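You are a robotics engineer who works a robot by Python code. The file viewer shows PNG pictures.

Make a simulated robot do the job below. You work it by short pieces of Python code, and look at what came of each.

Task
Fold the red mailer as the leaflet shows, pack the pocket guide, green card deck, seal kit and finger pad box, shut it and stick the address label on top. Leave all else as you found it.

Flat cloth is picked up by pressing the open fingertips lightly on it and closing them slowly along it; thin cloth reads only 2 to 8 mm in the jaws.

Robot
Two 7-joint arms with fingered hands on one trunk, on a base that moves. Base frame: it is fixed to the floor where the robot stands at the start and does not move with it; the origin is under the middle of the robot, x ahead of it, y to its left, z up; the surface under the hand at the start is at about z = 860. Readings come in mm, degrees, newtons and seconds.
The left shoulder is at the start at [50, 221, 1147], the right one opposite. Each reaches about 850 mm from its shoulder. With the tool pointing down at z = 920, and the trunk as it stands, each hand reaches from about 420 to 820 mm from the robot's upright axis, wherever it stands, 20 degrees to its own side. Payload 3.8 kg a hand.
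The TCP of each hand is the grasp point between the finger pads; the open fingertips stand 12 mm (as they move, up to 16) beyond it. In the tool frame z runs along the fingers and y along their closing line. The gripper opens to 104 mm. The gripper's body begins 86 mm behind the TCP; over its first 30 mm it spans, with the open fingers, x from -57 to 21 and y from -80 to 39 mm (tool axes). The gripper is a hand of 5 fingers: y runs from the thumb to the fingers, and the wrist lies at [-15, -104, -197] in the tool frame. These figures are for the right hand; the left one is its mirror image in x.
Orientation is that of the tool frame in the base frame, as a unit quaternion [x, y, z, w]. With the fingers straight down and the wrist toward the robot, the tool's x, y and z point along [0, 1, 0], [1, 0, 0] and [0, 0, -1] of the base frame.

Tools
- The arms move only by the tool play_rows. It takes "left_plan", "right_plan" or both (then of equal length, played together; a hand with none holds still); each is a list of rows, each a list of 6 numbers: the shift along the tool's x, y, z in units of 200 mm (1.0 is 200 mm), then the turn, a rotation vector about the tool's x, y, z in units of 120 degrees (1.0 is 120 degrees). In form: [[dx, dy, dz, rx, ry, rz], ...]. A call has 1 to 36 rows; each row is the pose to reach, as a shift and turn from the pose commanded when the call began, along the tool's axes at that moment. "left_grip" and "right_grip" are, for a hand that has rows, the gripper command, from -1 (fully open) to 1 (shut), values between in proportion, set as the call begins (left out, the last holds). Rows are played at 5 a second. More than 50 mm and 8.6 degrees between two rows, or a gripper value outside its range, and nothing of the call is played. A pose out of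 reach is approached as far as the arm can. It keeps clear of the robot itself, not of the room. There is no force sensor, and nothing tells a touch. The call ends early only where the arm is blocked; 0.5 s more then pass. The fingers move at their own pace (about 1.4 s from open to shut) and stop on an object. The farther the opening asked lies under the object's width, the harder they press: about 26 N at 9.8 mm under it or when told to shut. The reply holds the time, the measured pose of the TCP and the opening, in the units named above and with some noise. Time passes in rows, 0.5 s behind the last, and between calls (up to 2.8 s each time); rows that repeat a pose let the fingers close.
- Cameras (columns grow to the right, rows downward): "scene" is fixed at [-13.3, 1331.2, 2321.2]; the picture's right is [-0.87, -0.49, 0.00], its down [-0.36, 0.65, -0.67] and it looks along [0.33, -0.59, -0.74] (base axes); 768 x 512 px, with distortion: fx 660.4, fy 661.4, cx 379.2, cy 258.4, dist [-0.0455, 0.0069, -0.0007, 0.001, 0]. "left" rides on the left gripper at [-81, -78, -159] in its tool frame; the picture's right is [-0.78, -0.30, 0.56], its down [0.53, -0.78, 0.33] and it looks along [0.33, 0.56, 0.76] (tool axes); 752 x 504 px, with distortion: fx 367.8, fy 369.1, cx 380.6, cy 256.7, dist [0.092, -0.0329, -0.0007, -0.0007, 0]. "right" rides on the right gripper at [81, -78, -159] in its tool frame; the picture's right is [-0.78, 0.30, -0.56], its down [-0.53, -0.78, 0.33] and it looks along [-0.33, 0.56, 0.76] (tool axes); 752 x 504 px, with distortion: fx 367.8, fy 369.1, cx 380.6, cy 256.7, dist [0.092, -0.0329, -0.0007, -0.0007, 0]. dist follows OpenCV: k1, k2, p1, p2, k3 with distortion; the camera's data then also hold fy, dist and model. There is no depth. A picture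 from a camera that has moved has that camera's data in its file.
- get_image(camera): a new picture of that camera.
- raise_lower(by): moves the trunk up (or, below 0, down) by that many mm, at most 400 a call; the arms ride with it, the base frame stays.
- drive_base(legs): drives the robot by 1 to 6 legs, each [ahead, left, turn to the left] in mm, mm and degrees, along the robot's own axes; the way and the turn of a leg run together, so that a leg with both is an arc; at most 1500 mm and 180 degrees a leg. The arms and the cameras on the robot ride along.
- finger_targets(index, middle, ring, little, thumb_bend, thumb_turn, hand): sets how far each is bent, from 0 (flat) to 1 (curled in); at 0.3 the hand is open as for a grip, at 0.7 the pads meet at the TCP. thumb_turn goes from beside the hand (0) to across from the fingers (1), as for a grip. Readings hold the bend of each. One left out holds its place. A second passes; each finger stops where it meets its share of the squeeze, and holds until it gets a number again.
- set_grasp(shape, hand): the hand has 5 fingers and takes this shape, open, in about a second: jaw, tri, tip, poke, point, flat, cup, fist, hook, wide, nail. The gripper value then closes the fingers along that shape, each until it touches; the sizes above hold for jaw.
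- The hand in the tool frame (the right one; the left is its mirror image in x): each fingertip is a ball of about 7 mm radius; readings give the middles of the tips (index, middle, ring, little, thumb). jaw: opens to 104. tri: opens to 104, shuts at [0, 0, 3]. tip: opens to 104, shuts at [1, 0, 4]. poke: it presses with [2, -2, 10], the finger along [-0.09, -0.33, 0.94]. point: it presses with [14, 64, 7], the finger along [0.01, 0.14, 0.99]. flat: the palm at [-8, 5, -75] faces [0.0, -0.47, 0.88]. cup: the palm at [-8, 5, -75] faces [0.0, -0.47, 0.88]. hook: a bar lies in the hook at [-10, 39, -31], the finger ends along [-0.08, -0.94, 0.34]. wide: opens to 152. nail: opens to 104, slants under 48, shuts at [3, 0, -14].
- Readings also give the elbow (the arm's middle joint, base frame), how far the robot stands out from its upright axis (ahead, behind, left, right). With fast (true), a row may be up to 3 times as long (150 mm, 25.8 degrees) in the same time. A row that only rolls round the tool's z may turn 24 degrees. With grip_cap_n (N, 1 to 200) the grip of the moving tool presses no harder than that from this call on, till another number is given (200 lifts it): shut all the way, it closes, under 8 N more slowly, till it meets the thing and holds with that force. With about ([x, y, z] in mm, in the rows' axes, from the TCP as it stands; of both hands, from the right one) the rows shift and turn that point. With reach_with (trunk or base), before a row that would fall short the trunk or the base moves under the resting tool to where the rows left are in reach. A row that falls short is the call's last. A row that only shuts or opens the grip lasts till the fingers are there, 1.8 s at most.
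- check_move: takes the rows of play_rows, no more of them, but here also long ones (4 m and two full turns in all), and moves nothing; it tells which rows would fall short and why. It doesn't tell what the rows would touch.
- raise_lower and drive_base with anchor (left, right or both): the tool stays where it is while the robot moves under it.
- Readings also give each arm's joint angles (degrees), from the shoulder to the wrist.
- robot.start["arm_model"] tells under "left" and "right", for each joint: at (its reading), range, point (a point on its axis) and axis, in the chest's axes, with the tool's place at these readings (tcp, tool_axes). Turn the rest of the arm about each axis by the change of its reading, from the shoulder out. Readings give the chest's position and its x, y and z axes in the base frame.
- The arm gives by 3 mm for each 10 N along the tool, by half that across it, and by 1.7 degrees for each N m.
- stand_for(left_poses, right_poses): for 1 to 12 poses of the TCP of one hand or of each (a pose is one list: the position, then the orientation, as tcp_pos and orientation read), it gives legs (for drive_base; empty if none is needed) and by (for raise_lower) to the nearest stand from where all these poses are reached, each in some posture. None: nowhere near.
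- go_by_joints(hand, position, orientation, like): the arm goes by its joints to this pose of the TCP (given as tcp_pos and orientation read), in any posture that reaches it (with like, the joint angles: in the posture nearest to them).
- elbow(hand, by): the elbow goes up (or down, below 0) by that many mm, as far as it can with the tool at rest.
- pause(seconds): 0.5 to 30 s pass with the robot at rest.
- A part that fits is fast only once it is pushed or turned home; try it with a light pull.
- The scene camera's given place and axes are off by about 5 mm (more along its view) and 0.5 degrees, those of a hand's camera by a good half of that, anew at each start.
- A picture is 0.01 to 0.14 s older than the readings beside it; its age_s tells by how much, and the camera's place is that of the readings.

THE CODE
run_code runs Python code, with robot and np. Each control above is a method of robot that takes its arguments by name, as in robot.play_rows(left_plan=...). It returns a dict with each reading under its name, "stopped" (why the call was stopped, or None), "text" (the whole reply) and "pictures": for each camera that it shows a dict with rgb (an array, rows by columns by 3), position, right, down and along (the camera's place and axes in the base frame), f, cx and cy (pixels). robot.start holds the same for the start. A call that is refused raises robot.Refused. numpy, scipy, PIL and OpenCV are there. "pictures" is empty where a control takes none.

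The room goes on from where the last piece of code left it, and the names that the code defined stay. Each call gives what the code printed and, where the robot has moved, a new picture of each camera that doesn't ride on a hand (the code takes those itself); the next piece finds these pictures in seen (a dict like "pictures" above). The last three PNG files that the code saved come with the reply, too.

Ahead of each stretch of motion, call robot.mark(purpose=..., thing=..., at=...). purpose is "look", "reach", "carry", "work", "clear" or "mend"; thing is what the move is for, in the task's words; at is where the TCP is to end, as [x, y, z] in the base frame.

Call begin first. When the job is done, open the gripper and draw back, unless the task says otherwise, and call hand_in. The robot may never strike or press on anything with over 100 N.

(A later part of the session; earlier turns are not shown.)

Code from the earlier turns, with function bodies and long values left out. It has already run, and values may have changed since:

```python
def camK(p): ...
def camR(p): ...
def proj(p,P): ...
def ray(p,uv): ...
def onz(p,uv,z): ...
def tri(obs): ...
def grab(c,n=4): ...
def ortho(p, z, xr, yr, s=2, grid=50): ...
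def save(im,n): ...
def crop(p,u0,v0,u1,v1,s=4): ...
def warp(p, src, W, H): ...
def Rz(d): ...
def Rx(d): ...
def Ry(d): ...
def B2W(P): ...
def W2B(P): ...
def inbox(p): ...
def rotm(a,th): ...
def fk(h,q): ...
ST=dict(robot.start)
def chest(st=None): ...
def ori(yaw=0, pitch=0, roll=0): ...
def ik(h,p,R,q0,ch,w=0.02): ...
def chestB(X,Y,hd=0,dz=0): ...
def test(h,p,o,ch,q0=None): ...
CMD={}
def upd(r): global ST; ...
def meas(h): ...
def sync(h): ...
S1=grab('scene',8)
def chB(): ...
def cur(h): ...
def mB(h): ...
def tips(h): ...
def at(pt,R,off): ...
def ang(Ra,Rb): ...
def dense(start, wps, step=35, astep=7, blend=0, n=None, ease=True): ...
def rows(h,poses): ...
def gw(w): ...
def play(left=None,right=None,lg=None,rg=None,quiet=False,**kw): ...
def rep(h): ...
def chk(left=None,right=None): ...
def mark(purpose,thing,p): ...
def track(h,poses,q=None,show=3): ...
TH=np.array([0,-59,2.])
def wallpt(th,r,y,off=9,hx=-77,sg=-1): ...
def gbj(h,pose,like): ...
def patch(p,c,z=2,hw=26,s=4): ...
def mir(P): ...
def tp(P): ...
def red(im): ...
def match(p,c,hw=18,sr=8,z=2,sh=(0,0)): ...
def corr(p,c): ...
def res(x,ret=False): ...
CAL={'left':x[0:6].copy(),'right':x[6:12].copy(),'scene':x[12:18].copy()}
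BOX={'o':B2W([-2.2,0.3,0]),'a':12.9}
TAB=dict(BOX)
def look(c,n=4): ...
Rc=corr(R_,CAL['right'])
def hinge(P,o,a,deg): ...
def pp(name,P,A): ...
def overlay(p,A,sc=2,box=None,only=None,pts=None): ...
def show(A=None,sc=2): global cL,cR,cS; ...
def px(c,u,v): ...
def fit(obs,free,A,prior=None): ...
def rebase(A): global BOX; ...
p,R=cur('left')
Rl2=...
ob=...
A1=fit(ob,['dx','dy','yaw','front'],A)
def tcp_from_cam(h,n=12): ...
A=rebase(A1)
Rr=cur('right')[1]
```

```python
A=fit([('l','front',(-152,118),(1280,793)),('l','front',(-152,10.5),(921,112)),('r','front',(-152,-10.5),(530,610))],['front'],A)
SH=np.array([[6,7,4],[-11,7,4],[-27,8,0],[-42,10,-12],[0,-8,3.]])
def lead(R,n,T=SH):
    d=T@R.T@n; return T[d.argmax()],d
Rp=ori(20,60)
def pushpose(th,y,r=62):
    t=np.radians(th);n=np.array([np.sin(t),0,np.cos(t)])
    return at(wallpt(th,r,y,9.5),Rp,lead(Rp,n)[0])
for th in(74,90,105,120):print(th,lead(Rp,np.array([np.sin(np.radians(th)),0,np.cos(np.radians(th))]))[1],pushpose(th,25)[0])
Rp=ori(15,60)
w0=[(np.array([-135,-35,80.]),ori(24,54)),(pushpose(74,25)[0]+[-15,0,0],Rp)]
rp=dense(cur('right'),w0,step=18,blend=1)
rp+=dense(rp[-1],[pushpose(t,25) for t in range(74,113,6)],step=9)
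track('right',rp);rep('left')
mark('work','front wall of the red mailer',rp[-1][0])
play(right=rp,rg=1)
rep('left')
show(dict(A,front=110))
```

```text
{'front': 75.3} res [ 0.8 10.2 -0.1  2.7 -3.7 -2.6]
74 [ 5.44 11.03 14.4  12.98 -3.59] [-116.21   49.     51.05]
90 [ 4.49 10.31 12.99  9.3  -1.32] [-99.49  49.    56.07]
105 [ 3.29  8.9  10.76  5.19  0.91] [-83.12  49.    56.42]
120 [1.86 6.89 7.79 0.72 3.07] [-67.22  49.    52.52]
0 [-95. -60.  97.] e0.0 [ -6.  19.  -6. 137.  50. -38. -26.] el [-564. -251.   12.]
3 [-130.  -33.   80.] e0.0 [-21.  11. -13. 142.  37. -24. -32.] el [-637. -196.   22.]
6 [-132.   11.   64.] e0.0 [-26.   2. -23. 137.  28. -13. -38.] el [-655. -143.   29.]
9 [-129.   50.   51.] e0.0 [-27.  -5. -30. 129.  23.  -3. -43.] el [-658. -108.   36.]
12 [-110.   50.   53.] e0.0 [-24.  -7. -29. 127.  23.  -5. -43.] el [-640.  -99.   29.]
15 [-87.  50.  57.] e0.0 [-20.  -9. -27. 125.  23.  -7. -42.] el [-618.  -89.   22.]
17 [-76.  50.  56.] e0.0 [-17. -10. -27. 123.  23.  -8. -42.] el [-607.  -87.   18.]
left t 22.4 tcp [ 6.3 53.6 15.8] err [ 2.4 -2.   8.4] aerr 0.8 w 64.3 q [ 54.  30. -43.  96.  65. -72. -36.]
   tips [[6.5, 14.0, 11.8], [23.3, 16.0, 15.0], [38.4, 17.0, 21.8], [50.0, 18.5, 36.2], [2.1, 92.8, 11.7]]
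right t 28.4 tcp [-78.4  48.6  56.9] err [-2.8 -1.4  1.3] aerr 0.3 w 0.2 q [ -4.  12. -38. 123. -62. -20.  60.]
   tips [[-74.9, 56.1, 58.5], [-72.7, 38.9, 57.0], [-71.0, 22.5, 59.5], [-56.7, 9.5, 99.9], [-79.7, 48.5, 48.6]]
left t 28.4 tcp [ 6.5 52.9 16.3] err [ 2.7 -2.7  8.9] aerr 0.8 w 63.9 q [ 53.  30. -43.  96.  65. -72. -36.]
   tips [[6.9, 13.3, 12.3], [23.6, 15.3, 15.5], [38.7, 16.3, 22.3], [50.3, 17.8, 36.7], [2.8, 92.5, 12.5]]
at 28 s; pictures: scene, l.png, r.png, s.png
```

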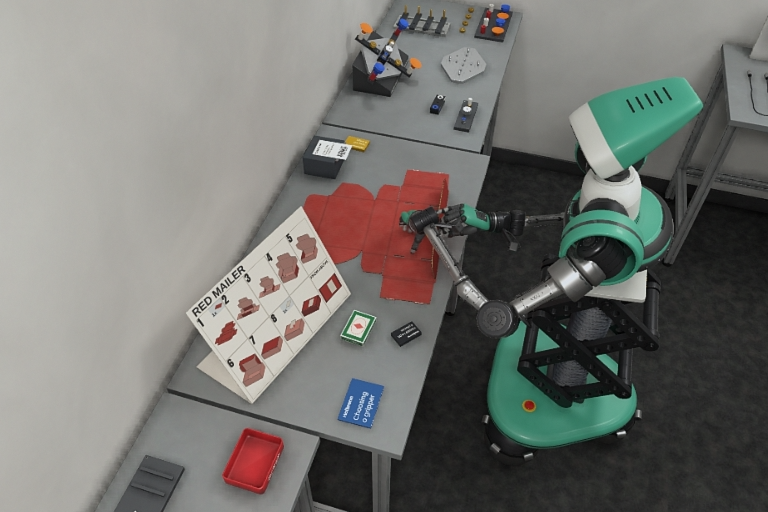

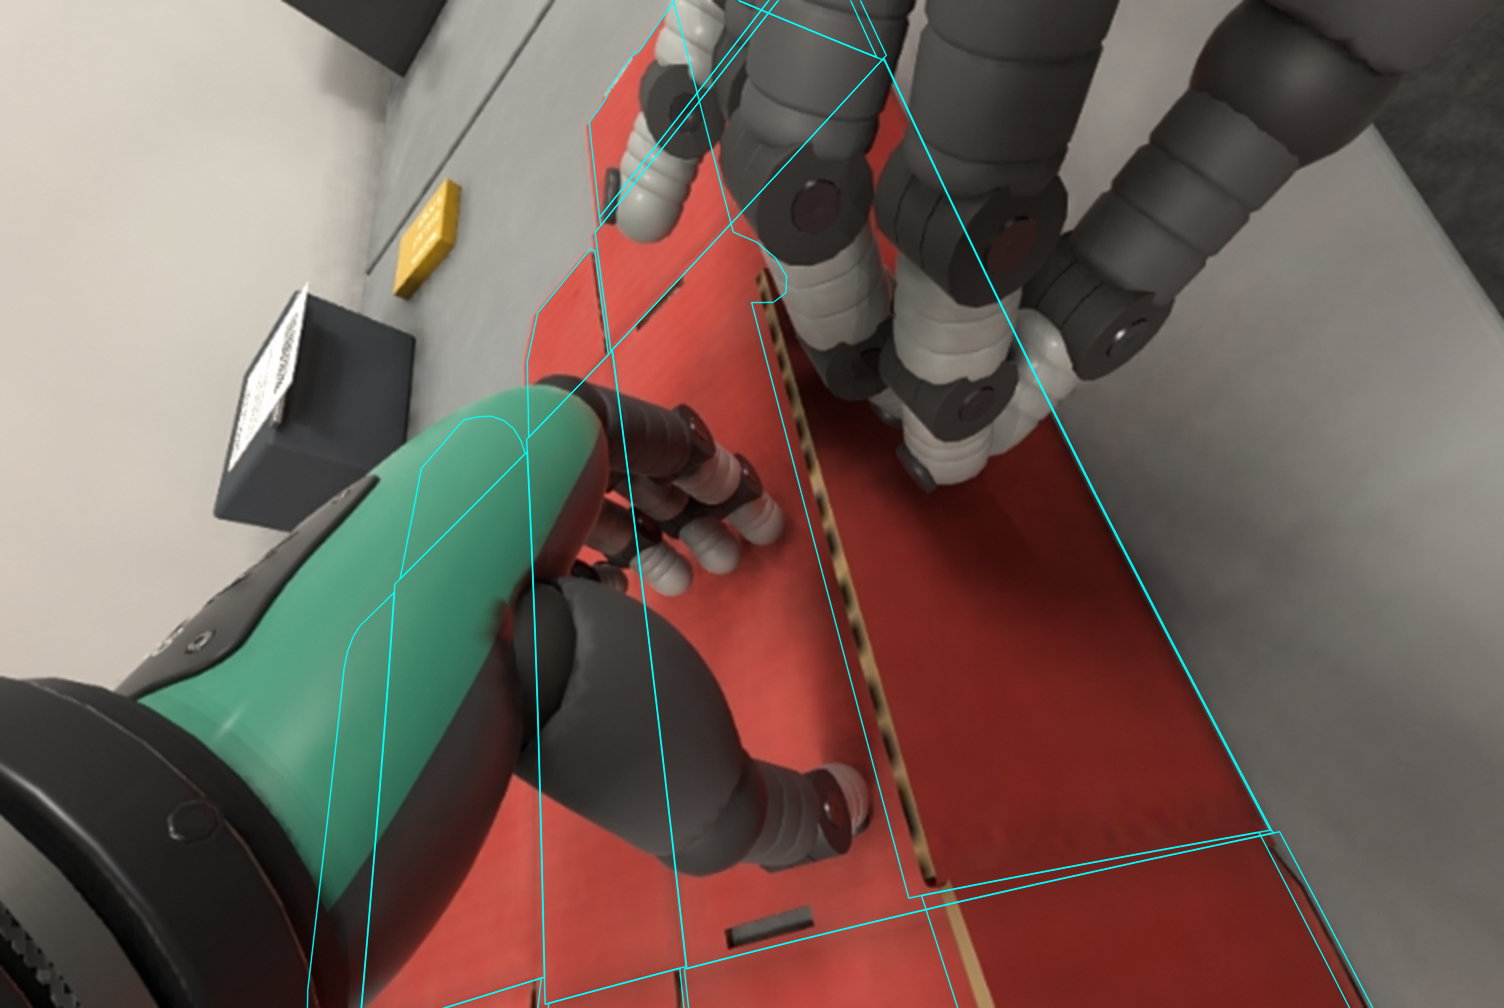

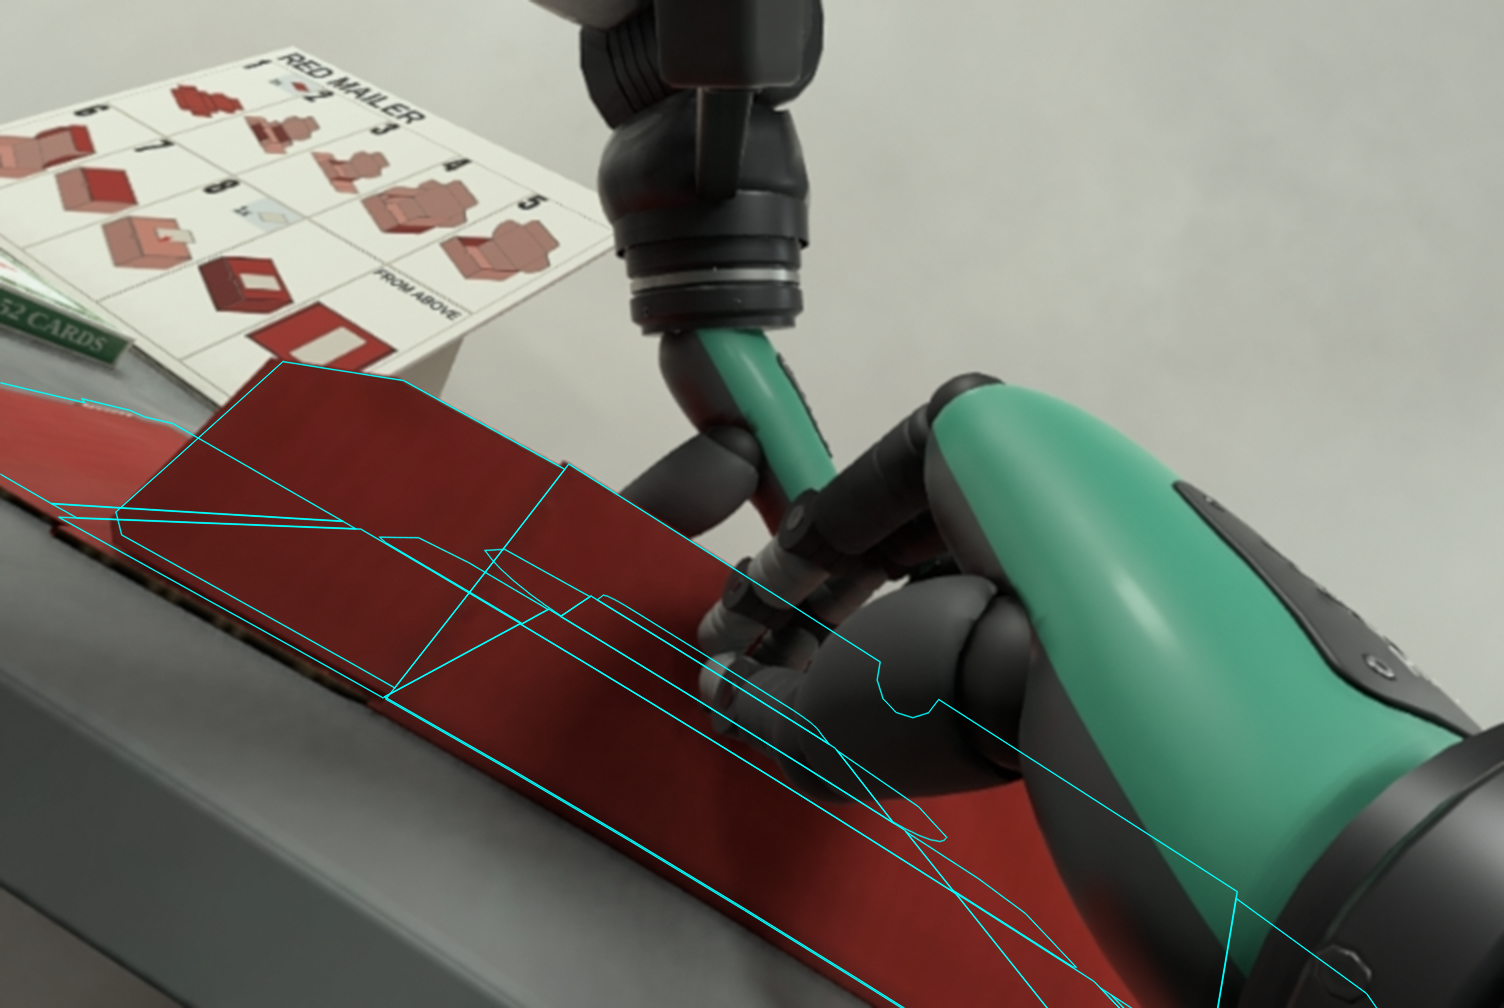

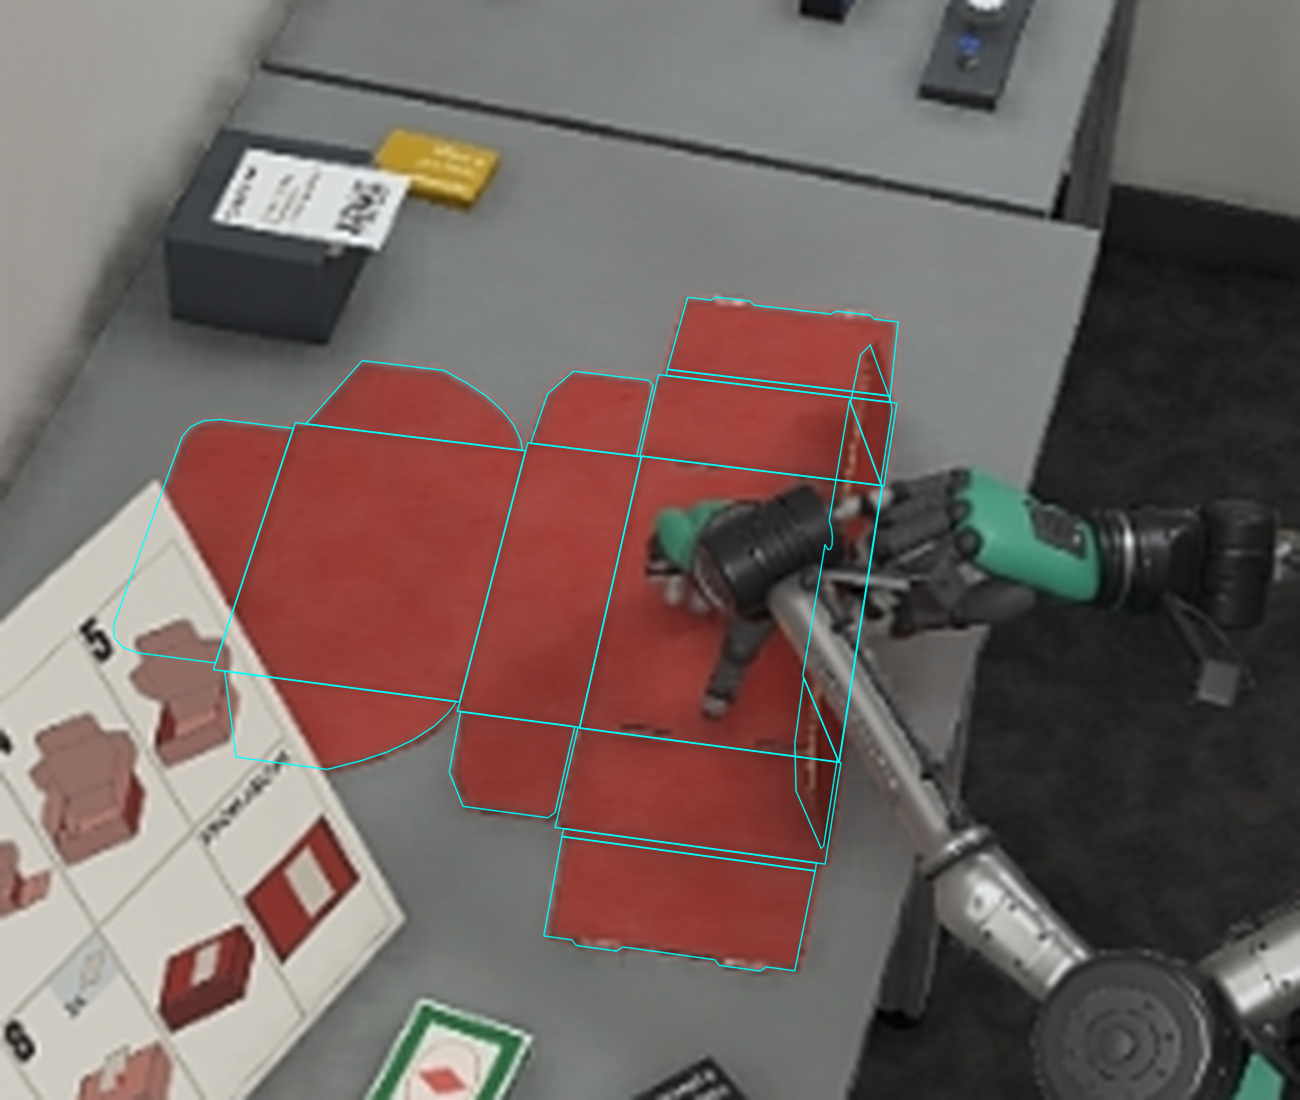

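```python
def camerr(h):
    q=robot.get_image(camera=h)['pictures'][h];p,R=cur(h)
    o=np.array([81 if h=='right' else -81,-78,-159.])
    return (W2B(q['position'])-(p+R@o)).round(1)
A=fit([('l','front',(-152,118),(932,884)),('l','front',(-152,10.5),(763,271))],['front'],A)
print(camerr('right'),camerr('left'),ST['right_fingertips'])
mark('work','front wall of the red mailer',pushpose(125,25)[0])
play(right=dense(cur('right'),[pushpose(t,25) for t in (116,121,125)],step=5))
print(camerr('right'),camerr('left'),ST['right_fingertips'])
show(dict(A,front=120))
```

```text
{'front': 163.5} res [-32.2  16.9   0.9 105.6]
[-2.4 -1.3  0.3] [ 1.5 -3.4 10.9] [[6.3, 4.0, 3.8], [-10.9, 1.6, 2.5], [-27.2, 2.5, -1.0], [-43.3, 42.8, -12.3], [0.2, -7.8, 3.0]]
right t 30.1 tcp [-63.6  33.6  54.6] err [-4.8 -0.3  1.4] aerr 0.2 w 0.2 q [ -1.  14. -36. 122. -58. -20.  61.]
   tips [[-60.9, 41.9, 55.3], [-58.7, 22.6, 53.3], [-57.9, 7.1, 55.5], [-42.4, -5.5, 96.9], [-62.2, 33.1, 55.5]]
[-3.  -0.5  1.3] [ 1.4 -3.4 10.9] [[7.4, 3.0, 3.8], [-11.9, -0.1, 2.3], [-27.1, 0.2, -1.5], [-43.1, 42.0, -12.0], [-0.8, 1.4, 0.6]]
at 30 s; pictures: scene, l.png, r.png, s.png
```

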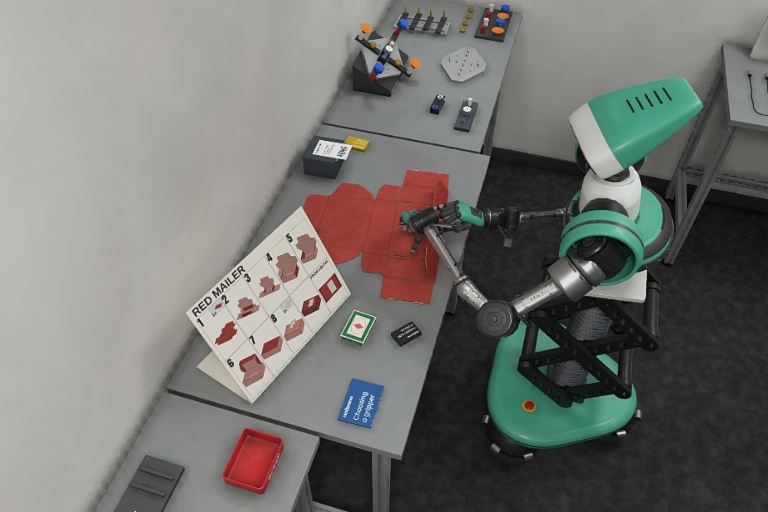

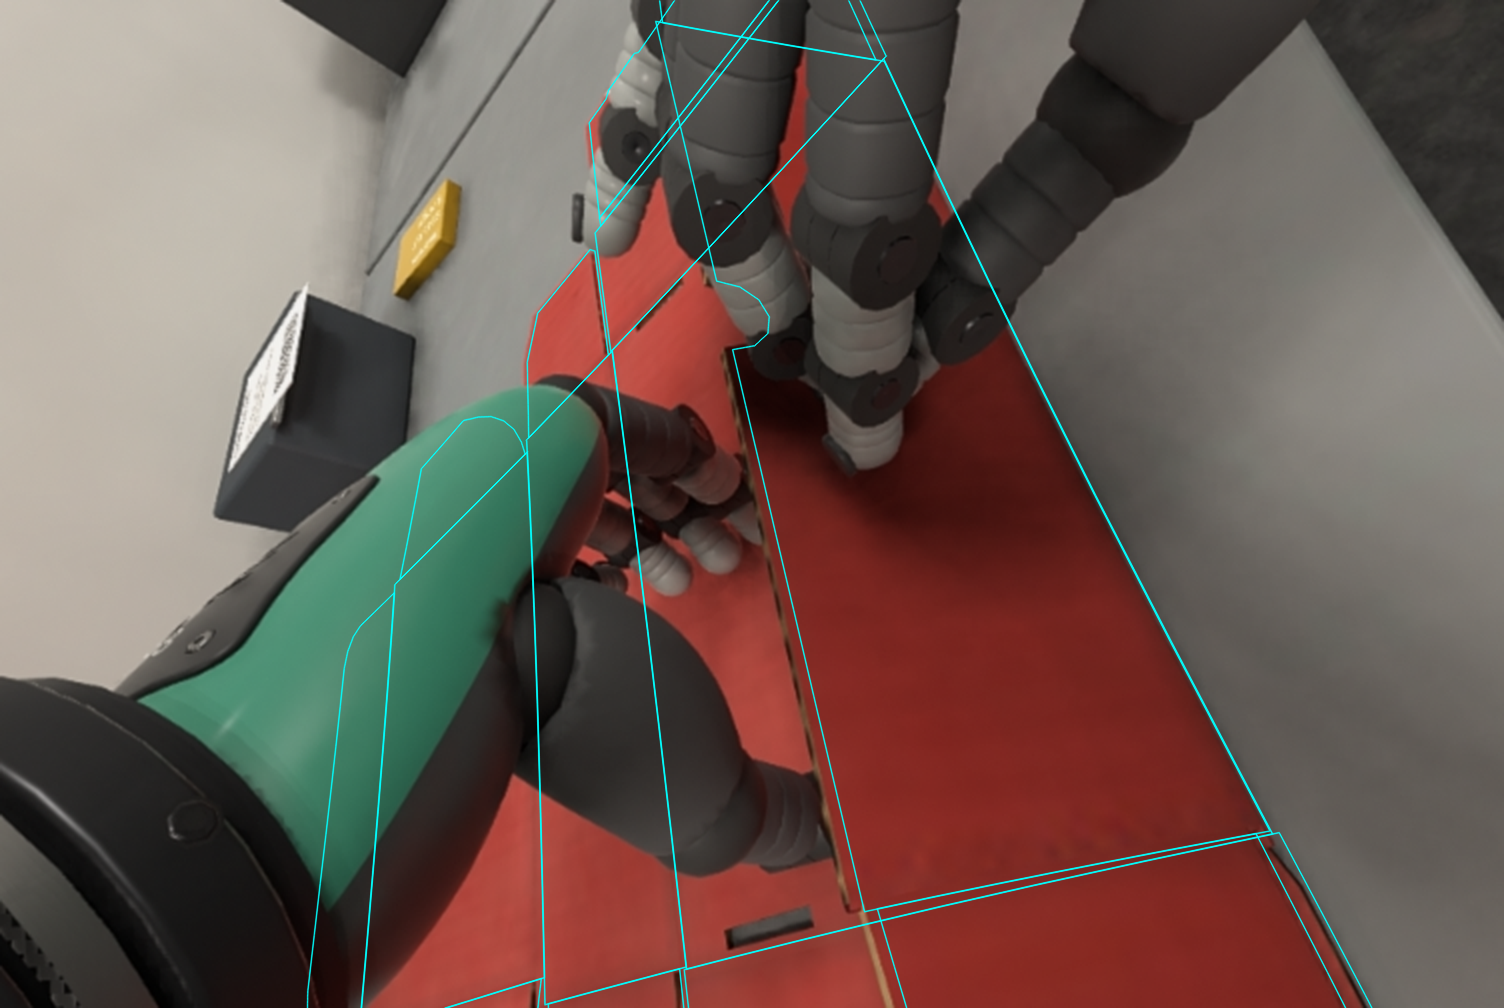

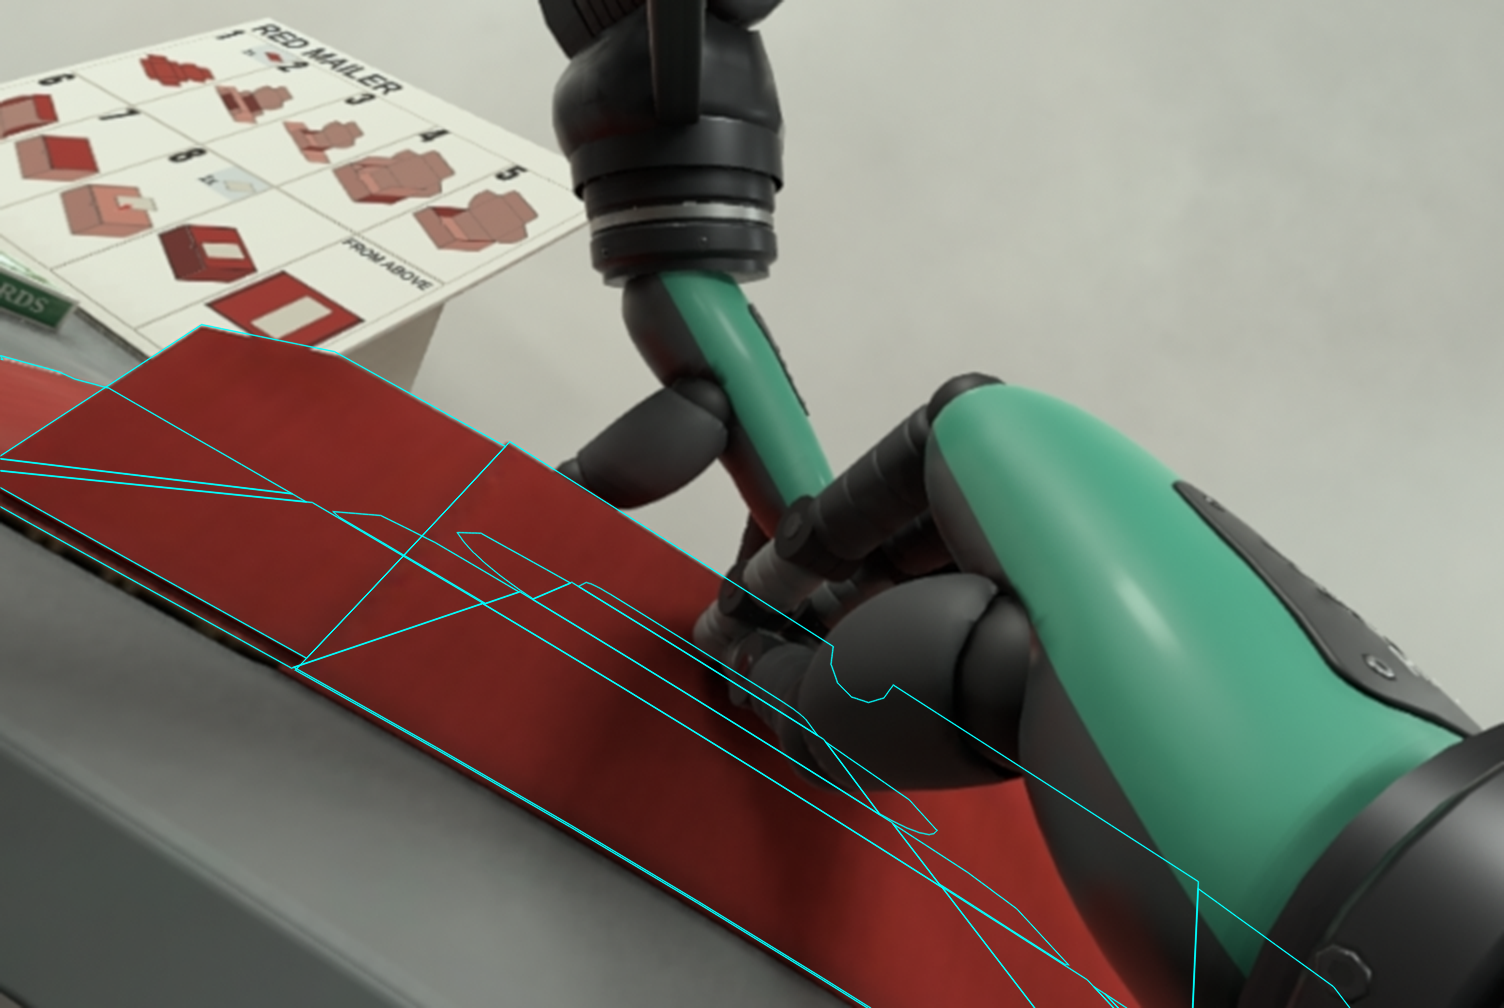

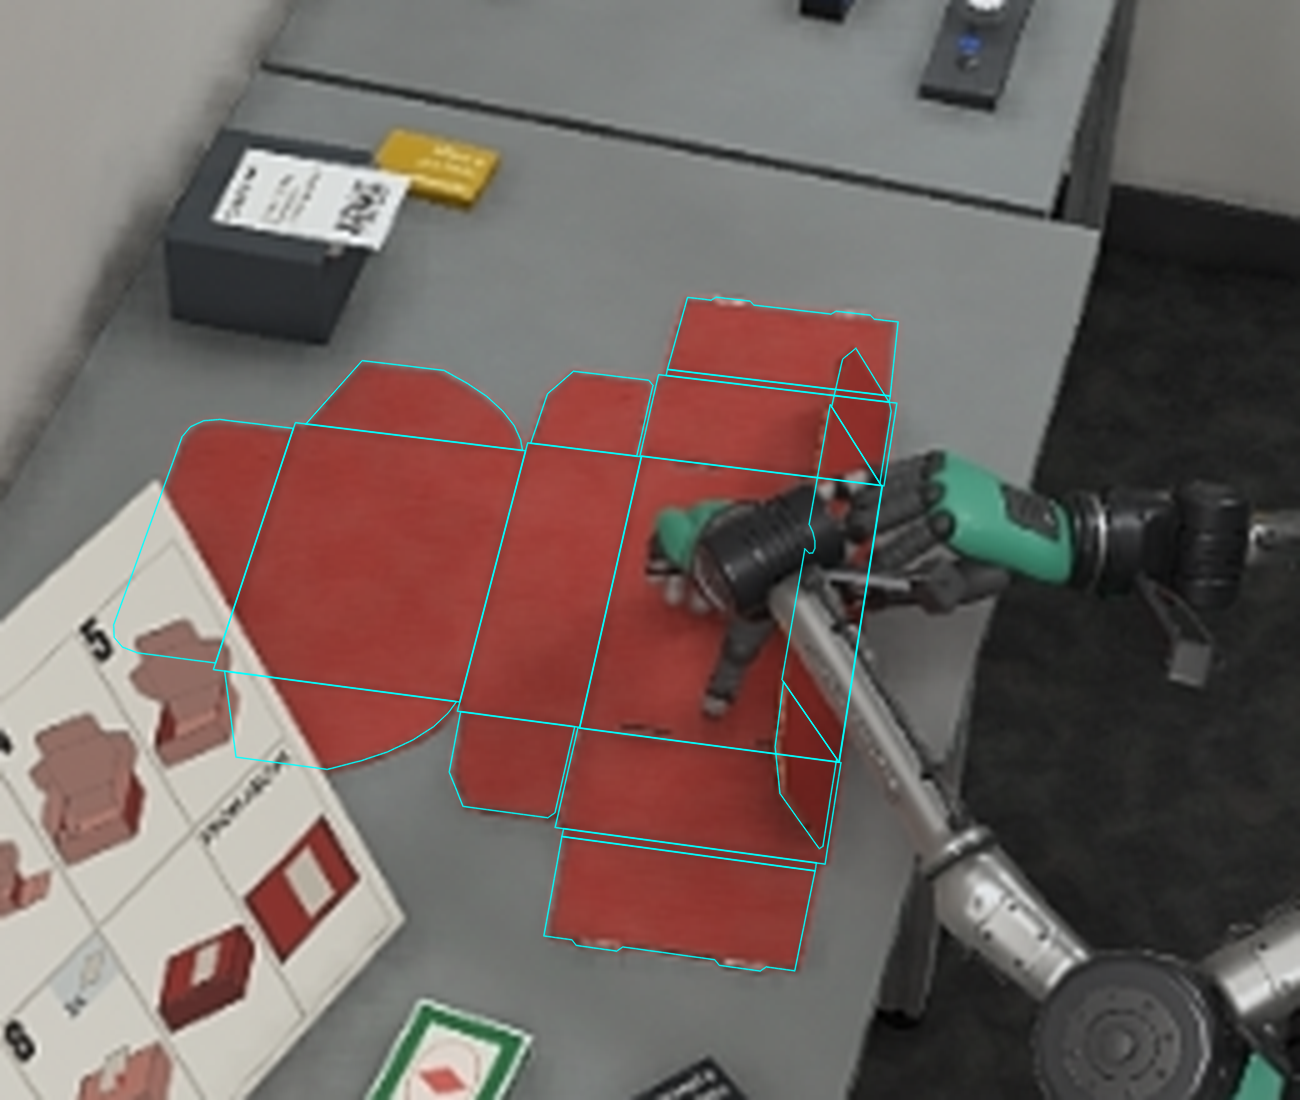

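```python
A=dict(A,front=92)
rp=dense(cur('right'),[(np.array([-105,22,72.]),ori(17,58)),(np.array([-105,-60,118.]),ori(28,50)),(np.array([-30,-200,140.]),ori(25,35)),(np.array([130,-190,130.]),ori(0,12))],step=36,blend=1)
track('right',rp)
l0=cur('left')
lp=[l0]*7+dense(l0,[(l0[0]+[0,0,45],l0[1]),(np.array([-20,60,108.]),ori(-55,0,5)),(np.array([-77,20,108.]),ori(-8,2)),(np.array([-77,20,60.]),ori(0,2))],step=30,astep=7.5,blend=1)
track('left',lp[7:])
print(len(rp),len(lp))
```

```text
0 [-74.  30.  59.] e0.0 [ -1.  17. -37. 125. -55. -22.  60.] el [-550. -228.    3.]
3 [-104.  -38.  105.] e0.0 [  7.  51. -32. 141. -20. -28.  59.] el [-523. -379.   90.]
6 [ -69. -128.  129.] e0.0 [ 24.  76. -30. 135.  12. -20.  61.] el [-505. -444.  212.]
9 [ -11. -196.  138.] e0.0 [ 49.  74. -43. 121.  55. -28.  26.] el [-471. -444.  226.]
12 [  83. -193.  133.] e0.0 [ 67.  48. -50.  99.  46. -58.  31.] el [-353. -384.  194.]
14 [ 130. -190.  130.] e0.0 [ 76.  35. -54.  81.  43. -66.  31.] el [-300. -338.  207.]
0 [ 4. 56. 21.] e0.0 [ 53.  31. -43.  96.  66. -72. -36.] el [-254.  385.  119.]
3 [-8. 58. 79.] e0.0 [ 57.  31. -41. 104.  61. -79. -15.] el [-244.  387.  133.]
6 [-28.  54. 108.] e0.0 [ 58.  29. -41. 112.  49. -88.  12.] el [-239.  379.  135.]
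9 [-53.  37. 108.] e0.0 [ 57.  25. -45. 118.  33. -98.  37.] el [-238.  355.  123.]
12 [-75.  21.  96.] e0.0 [  56.   18.  -51.  119.   20. -110.   57.] el [-239.  321.  111.]
14 [-77.  20.  60.] e0.0 [  53.   18.  -54.  118.   13. -110.   64.] el [-249.  318.   97.]
15 22
at 30 s; pictures: none, as the robot has not moved
```

```python
lp=[l0]*7+dense(l0,[(l0[0]+[0,0,45],l0[1]),(np.array([-20,60,108.]),ori(-55,0,5)),(np.array([-77,20,108.]),ori(-8,5)),(np.array([-77,20,75.]),ori(0,5))],step=30,astep=7.5,blend=1)
rp2=rp+[rp[-1]]*(len(lp)-len(rp))
chk(left=lp,right=rp2)
mark('reach','front wall and lid of the red mailer',lp[-1][0])
play(left=lp,right=rp,rg=-1)
r=upd(robot.set_grasp(shape='hook',hand='right'))
print(ST['right_fingertips'],ST['right_bend'],ST['right_grip_width'])
print(camerr('right'),camerr('left'))
show(A)
```

```text
every row is in reach
left fingertips at the last pose, as now bent (base frame): [[543.0, 49.0, 934.0], [538.0, 65.0, 934.0], [533.0, 81.0, 938.0], [528.0, 95.0, 950.0], [467.0, 29.0, 928.0]]
right fingertips at the last pose, as now bent (base frame): [[769.0, -79.0, 987.0], [773.0, -98.0, 988.0], [778.0, -112.0, 991.0], [819.0, -114.0, 1010.0], [769.0, -87.0, 990.0]]
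left t 34.8 tcp [-74.9  19.8  76.7] err [ 2.1 -0.2  1.7] aerr 0.2 w 64.7 q [  55.   18.  -56.  120.   12. -111.   65.]
   tips [[-35.5, 14.1, 76.1], [-35.3, 31.3, 76.3], [-34.5, 47.4, 80.3], [-35.2, 61.5, 92.3], [-115.1, 20.3, 71.2]]
right t 34.8 tcp [ 130.  -189.5  129.7] err [ 0.   0.5 -0.3] aerr 0.2 w 96.2 q [ 75.  36. -53.  82.  43. -66.  31.]
   tips [[188.1, -183.1, 138.8], [188.6, -200.3, 137.9], [187.6, -216.4, 142.9], [180.3, -232.2, 160.2], [73.1, -189.8, 115.2]]
[[8.5, 34.0, -16.7], [-11.4, 38.0, -9.9], [-29.0, 35.2, -13.1], [-47.0, 25.0, -27.8], [47.3, 49.6, -41.1]] [0.58, 0.51, 0.53, 0.62, 0.76, 0.13] 40.1
[-0.3 -0.3 -1.2] [1.2 1.1 3.1]
at 36 s; pictures: scene, l.png, r.png, s.png
```

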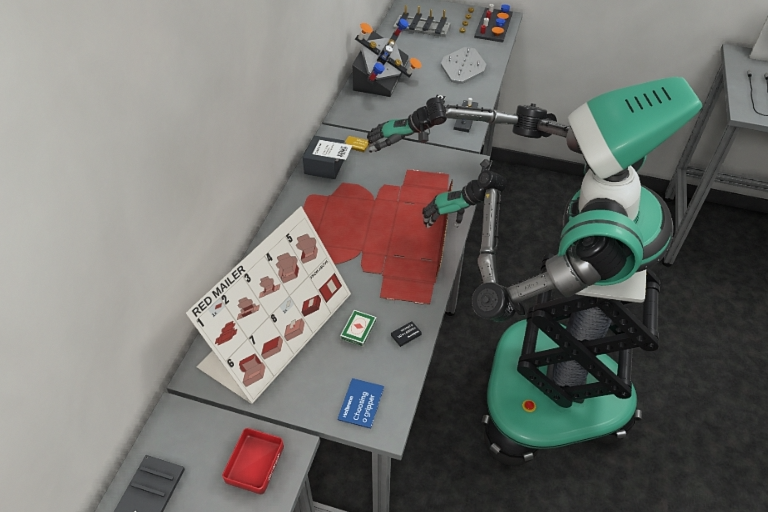

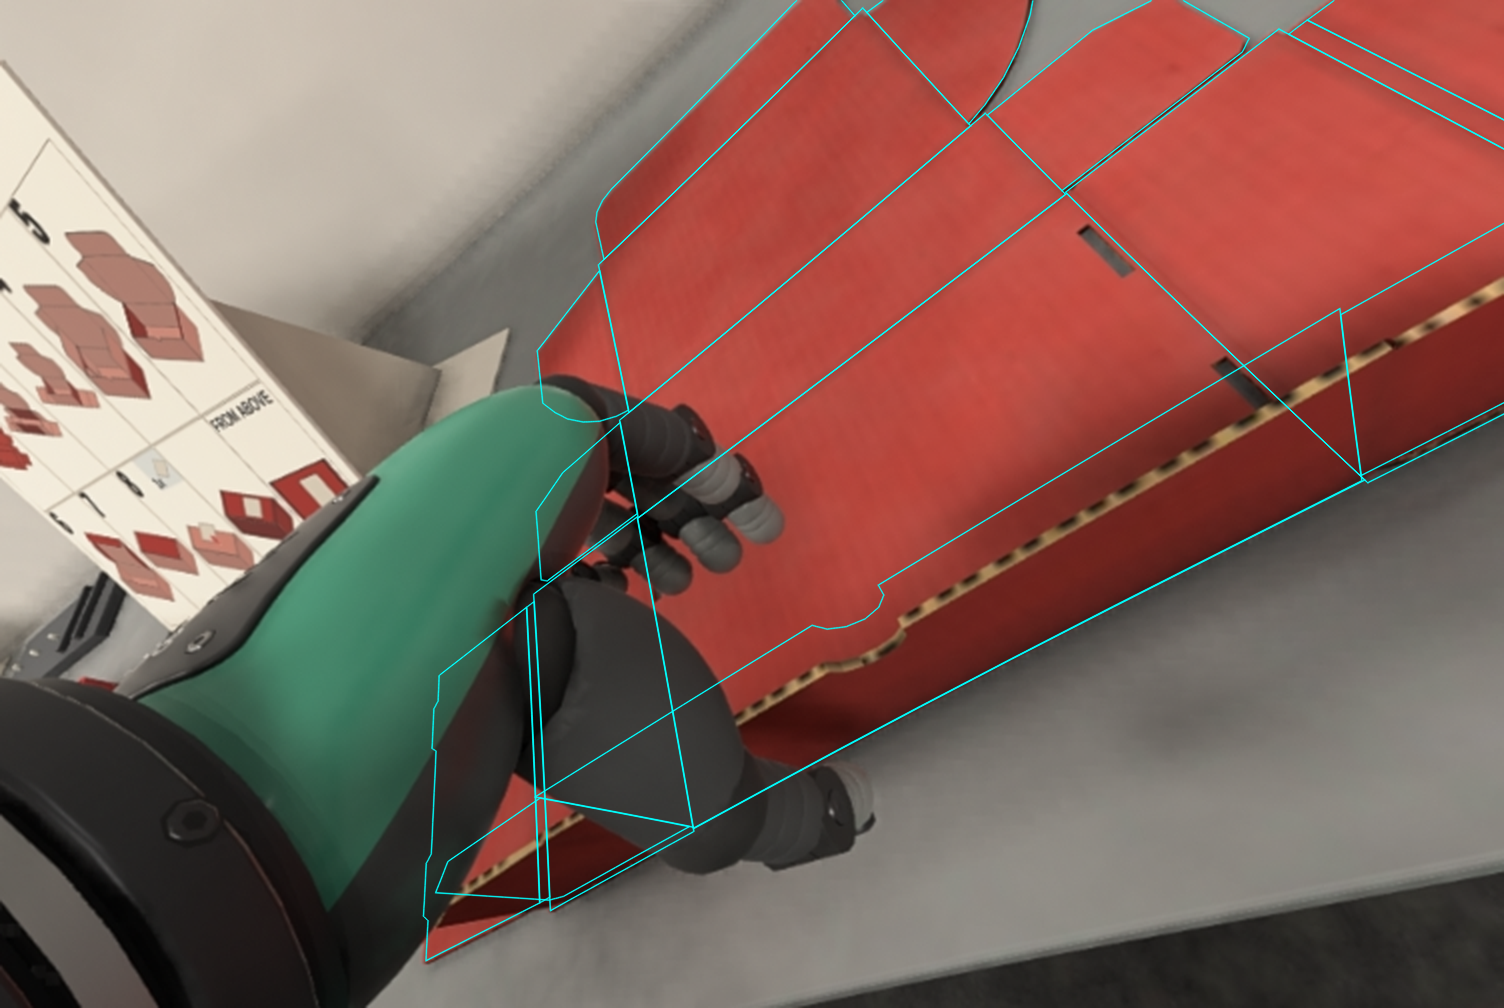

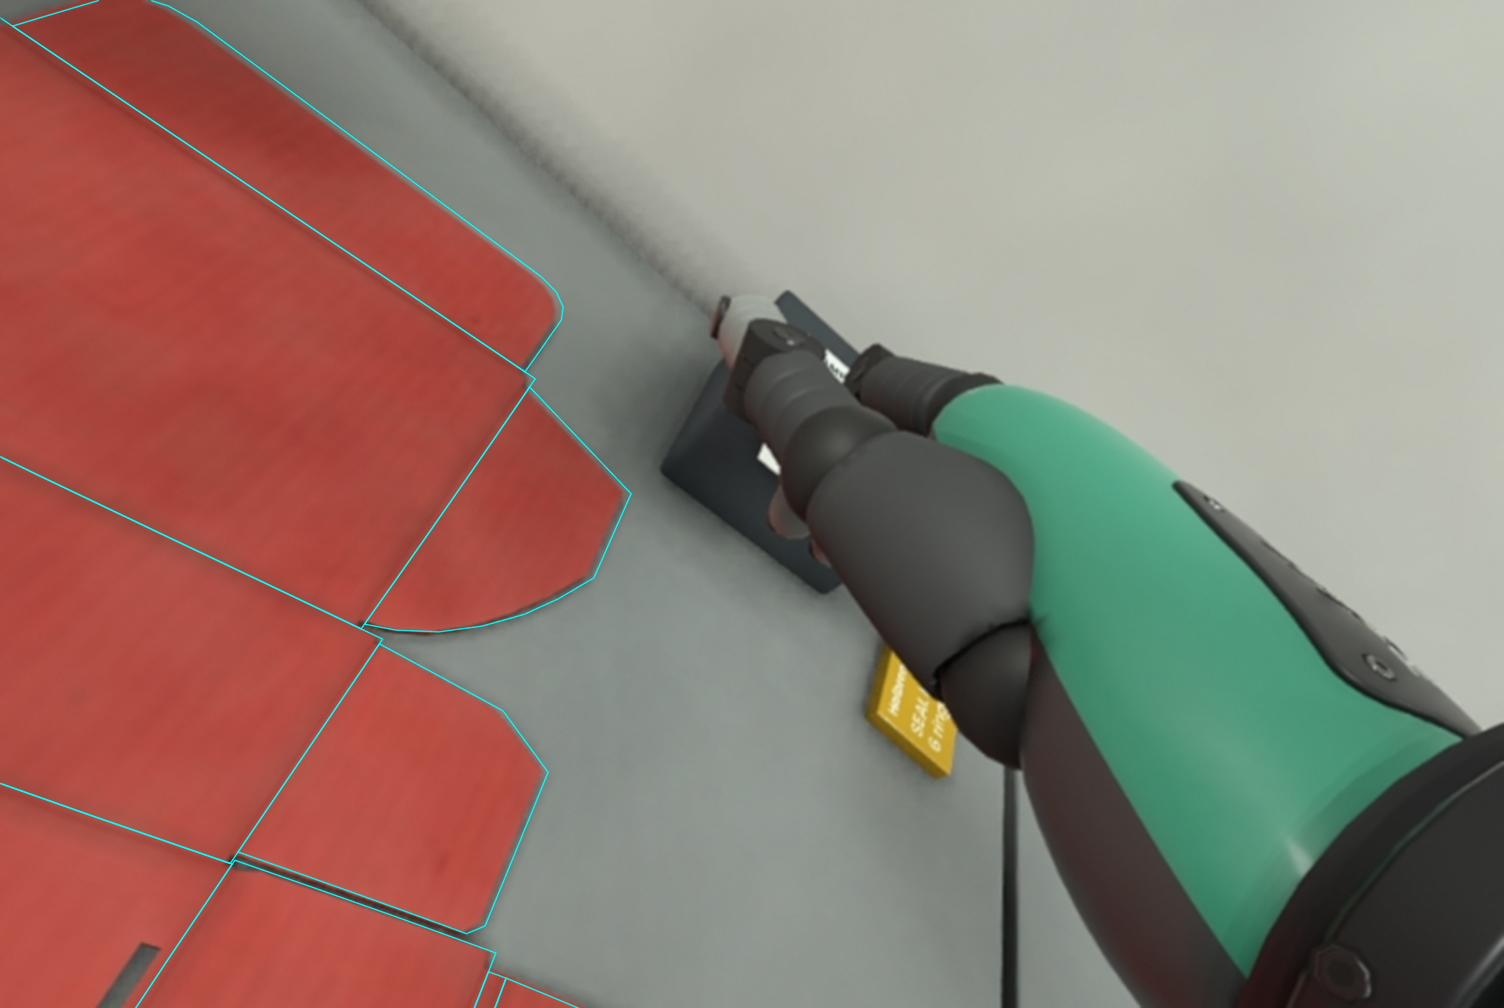

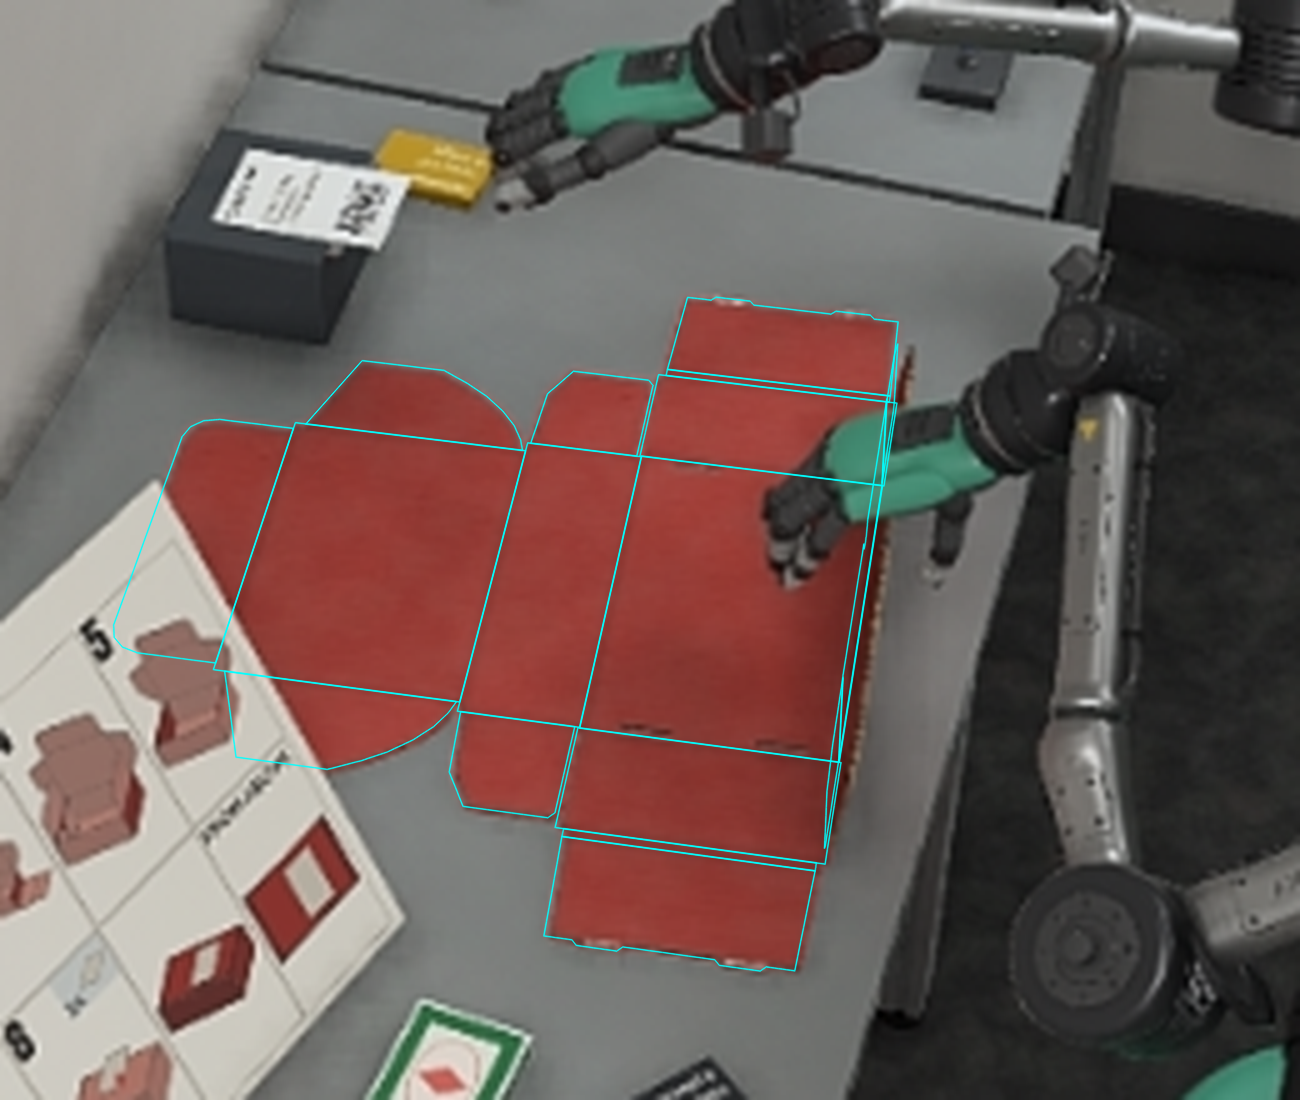

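```python
ob=[('l','front',(-152,-10.5),(900,617)),('l','front',(-152,10.5),(822,665)),('l','front',(-152,-118),(1388,340)),('l','base',(40.5,-115),(1105,251)),('l','front',[(-77.5,-118),(-77.5,118)],(1000,667)),('r','dustR',(273,-176.5),(627,494)),('l','earBR',(80.5,-186),(1243,52))]
A1=fit(ob,['front','dx','dy','yaw'],dict(A,front=82))
print(W2B(TAB['o']),TAB['a']-BOX['a'])
def W2T(P): return (np.asarray(P,float)-TAB['o'])@Rz(TAB['a'])
def T2B(P): return W2B(np.asarray(P,float)@Rz(TAB['a']).T+TAB['o'])
def B2T(P): return W2T(B2W(P))
print('box in T',B2T([0,0,0]))
print('dispenser foot',W2T(onz(cR,[px('r',661,468),px('r',824,594)],859.3)))
print('leaflet foot',W2T(onz(cL,[px('l',509,328)],861)))
```

```text
{'front': 84.1, 'dx': -1.2, 'dy': -0.3, 'yaw': 0.3} res [-1.4  2.3  2.9 -1.3 -0.5  0.   1.9 -0.2  0.3  0.8 -0.8 -0.5  0. ]
[-18.1    2.67   0.  ] -6.8358318485527025
box in T [18.28 -0.5   0.  ]
dispenser foot [[ 340.23 -149.61   -0.7 ]
 [ 343.09 -266.92   -0.7 ]]
leaflet foot [[316.89 239.02   1.  ]]
at 36 s; pictures: none, as the robot has not moved
```

```python
A=dict(A,front=84)
Sc=corr(S1,CAL['scene'])
def c8(u,v): return np.array([(u+.5)/8-.5+350,(v+.5)/8-.5+60])
LAB={}
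for nm,a,b in [('bl',(458,273),(214,218)),('br',(731,447),(249,150)),('fr',(720,855),(411,177)),('fl',(425,693),(380,250))]:
    X,e=tri([(Rc,c8(*a)),(cS,px('s',*b))]);LAB[nm]=W2T(X);print(nm,W2T(X).round(1),np.round(e,1))
CMD['left']=(CMD['left'][0]+Rz(BOX['a'])@np.array([1.2,0.3,2.0]),CMD['left'][1])
mark('reach','front wall of the red mailer',[-81,20,26])
lp=dense(cur('left'),[(np.array([-81,20,26.]),ori(0,5))],step=16)
play(left=lp,lg=gw(40))
play(left=[lp[-1]],lg=1)
print(ST['left_fingertips'],ST['left_bend'])
r=upd(robot.finger_targets(thumb_bend=0.25,thumb_turn=0.15,hand='right'))
print(ST['right_fingertips'],ST['right_bend'],ST['right_grip_width'])
show(A)
```

```text
bl [ 417.3 -167.1   75.8] [0.4 0.2]
br [ 421.2 -242.9   75.2] [0.5 0.2]
fr [ 309.1 -249.    73.4] [0.4 0.2]
fl [ 304.5 -171.7   73.7] [0.2 0.1]
left t 37.9 tcp [-80.5  18.4  23.2] err [ 0.5 -1.6 -2.8] aerr 0.2 w 38.3 q [  49.   20.  -60.  119.    7. -105.   67.]
   tips [[-52.7, 12.5, 21.5], [-52.7, 30.4, 20.8], [-52.4, 46.0, 26.1], [-51.7, 61.8, 39.1], [-108.5, 17.7, 17.6]]
left t 39.8 tcp [-80.6  18.   23.2] err [ 0.4 -2.  -2.8] aerr 0.2 w 0.0 q [  49.   20.  -60.  119.    7. -105.   67.]
   tips [[-76.5, 16.2, 18.9], [-75.3, 29.1, 21.7], [-76.3, 45.1, 22.5], [-78.3, 61.4, 34.9], [-88.2, 18.5, 20.1]]
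[[-1.8, 3.7, 4.6], [11.1, 5.1, 2.0], [27.1, 4.1, 1.1], [43.4, 3.2, -11.4], [0.5, -7.9, 2.4]] [0.7, 0.71, 0.71, 0.71, 0.7, 1.0]
[[8.3, 33.1, -17.0], [-11.4, 36.8, -9.9], [-28.4, 31.2, -14.8], [-47.0, 21.2, -30.4], [99.1, -17.9, -51.6]] [0.59, 0.53, 0.58, 0.67, 0.33, 0.14] 95.1
at 41 s; pictures: scene, l.png, r.png, s.png
```

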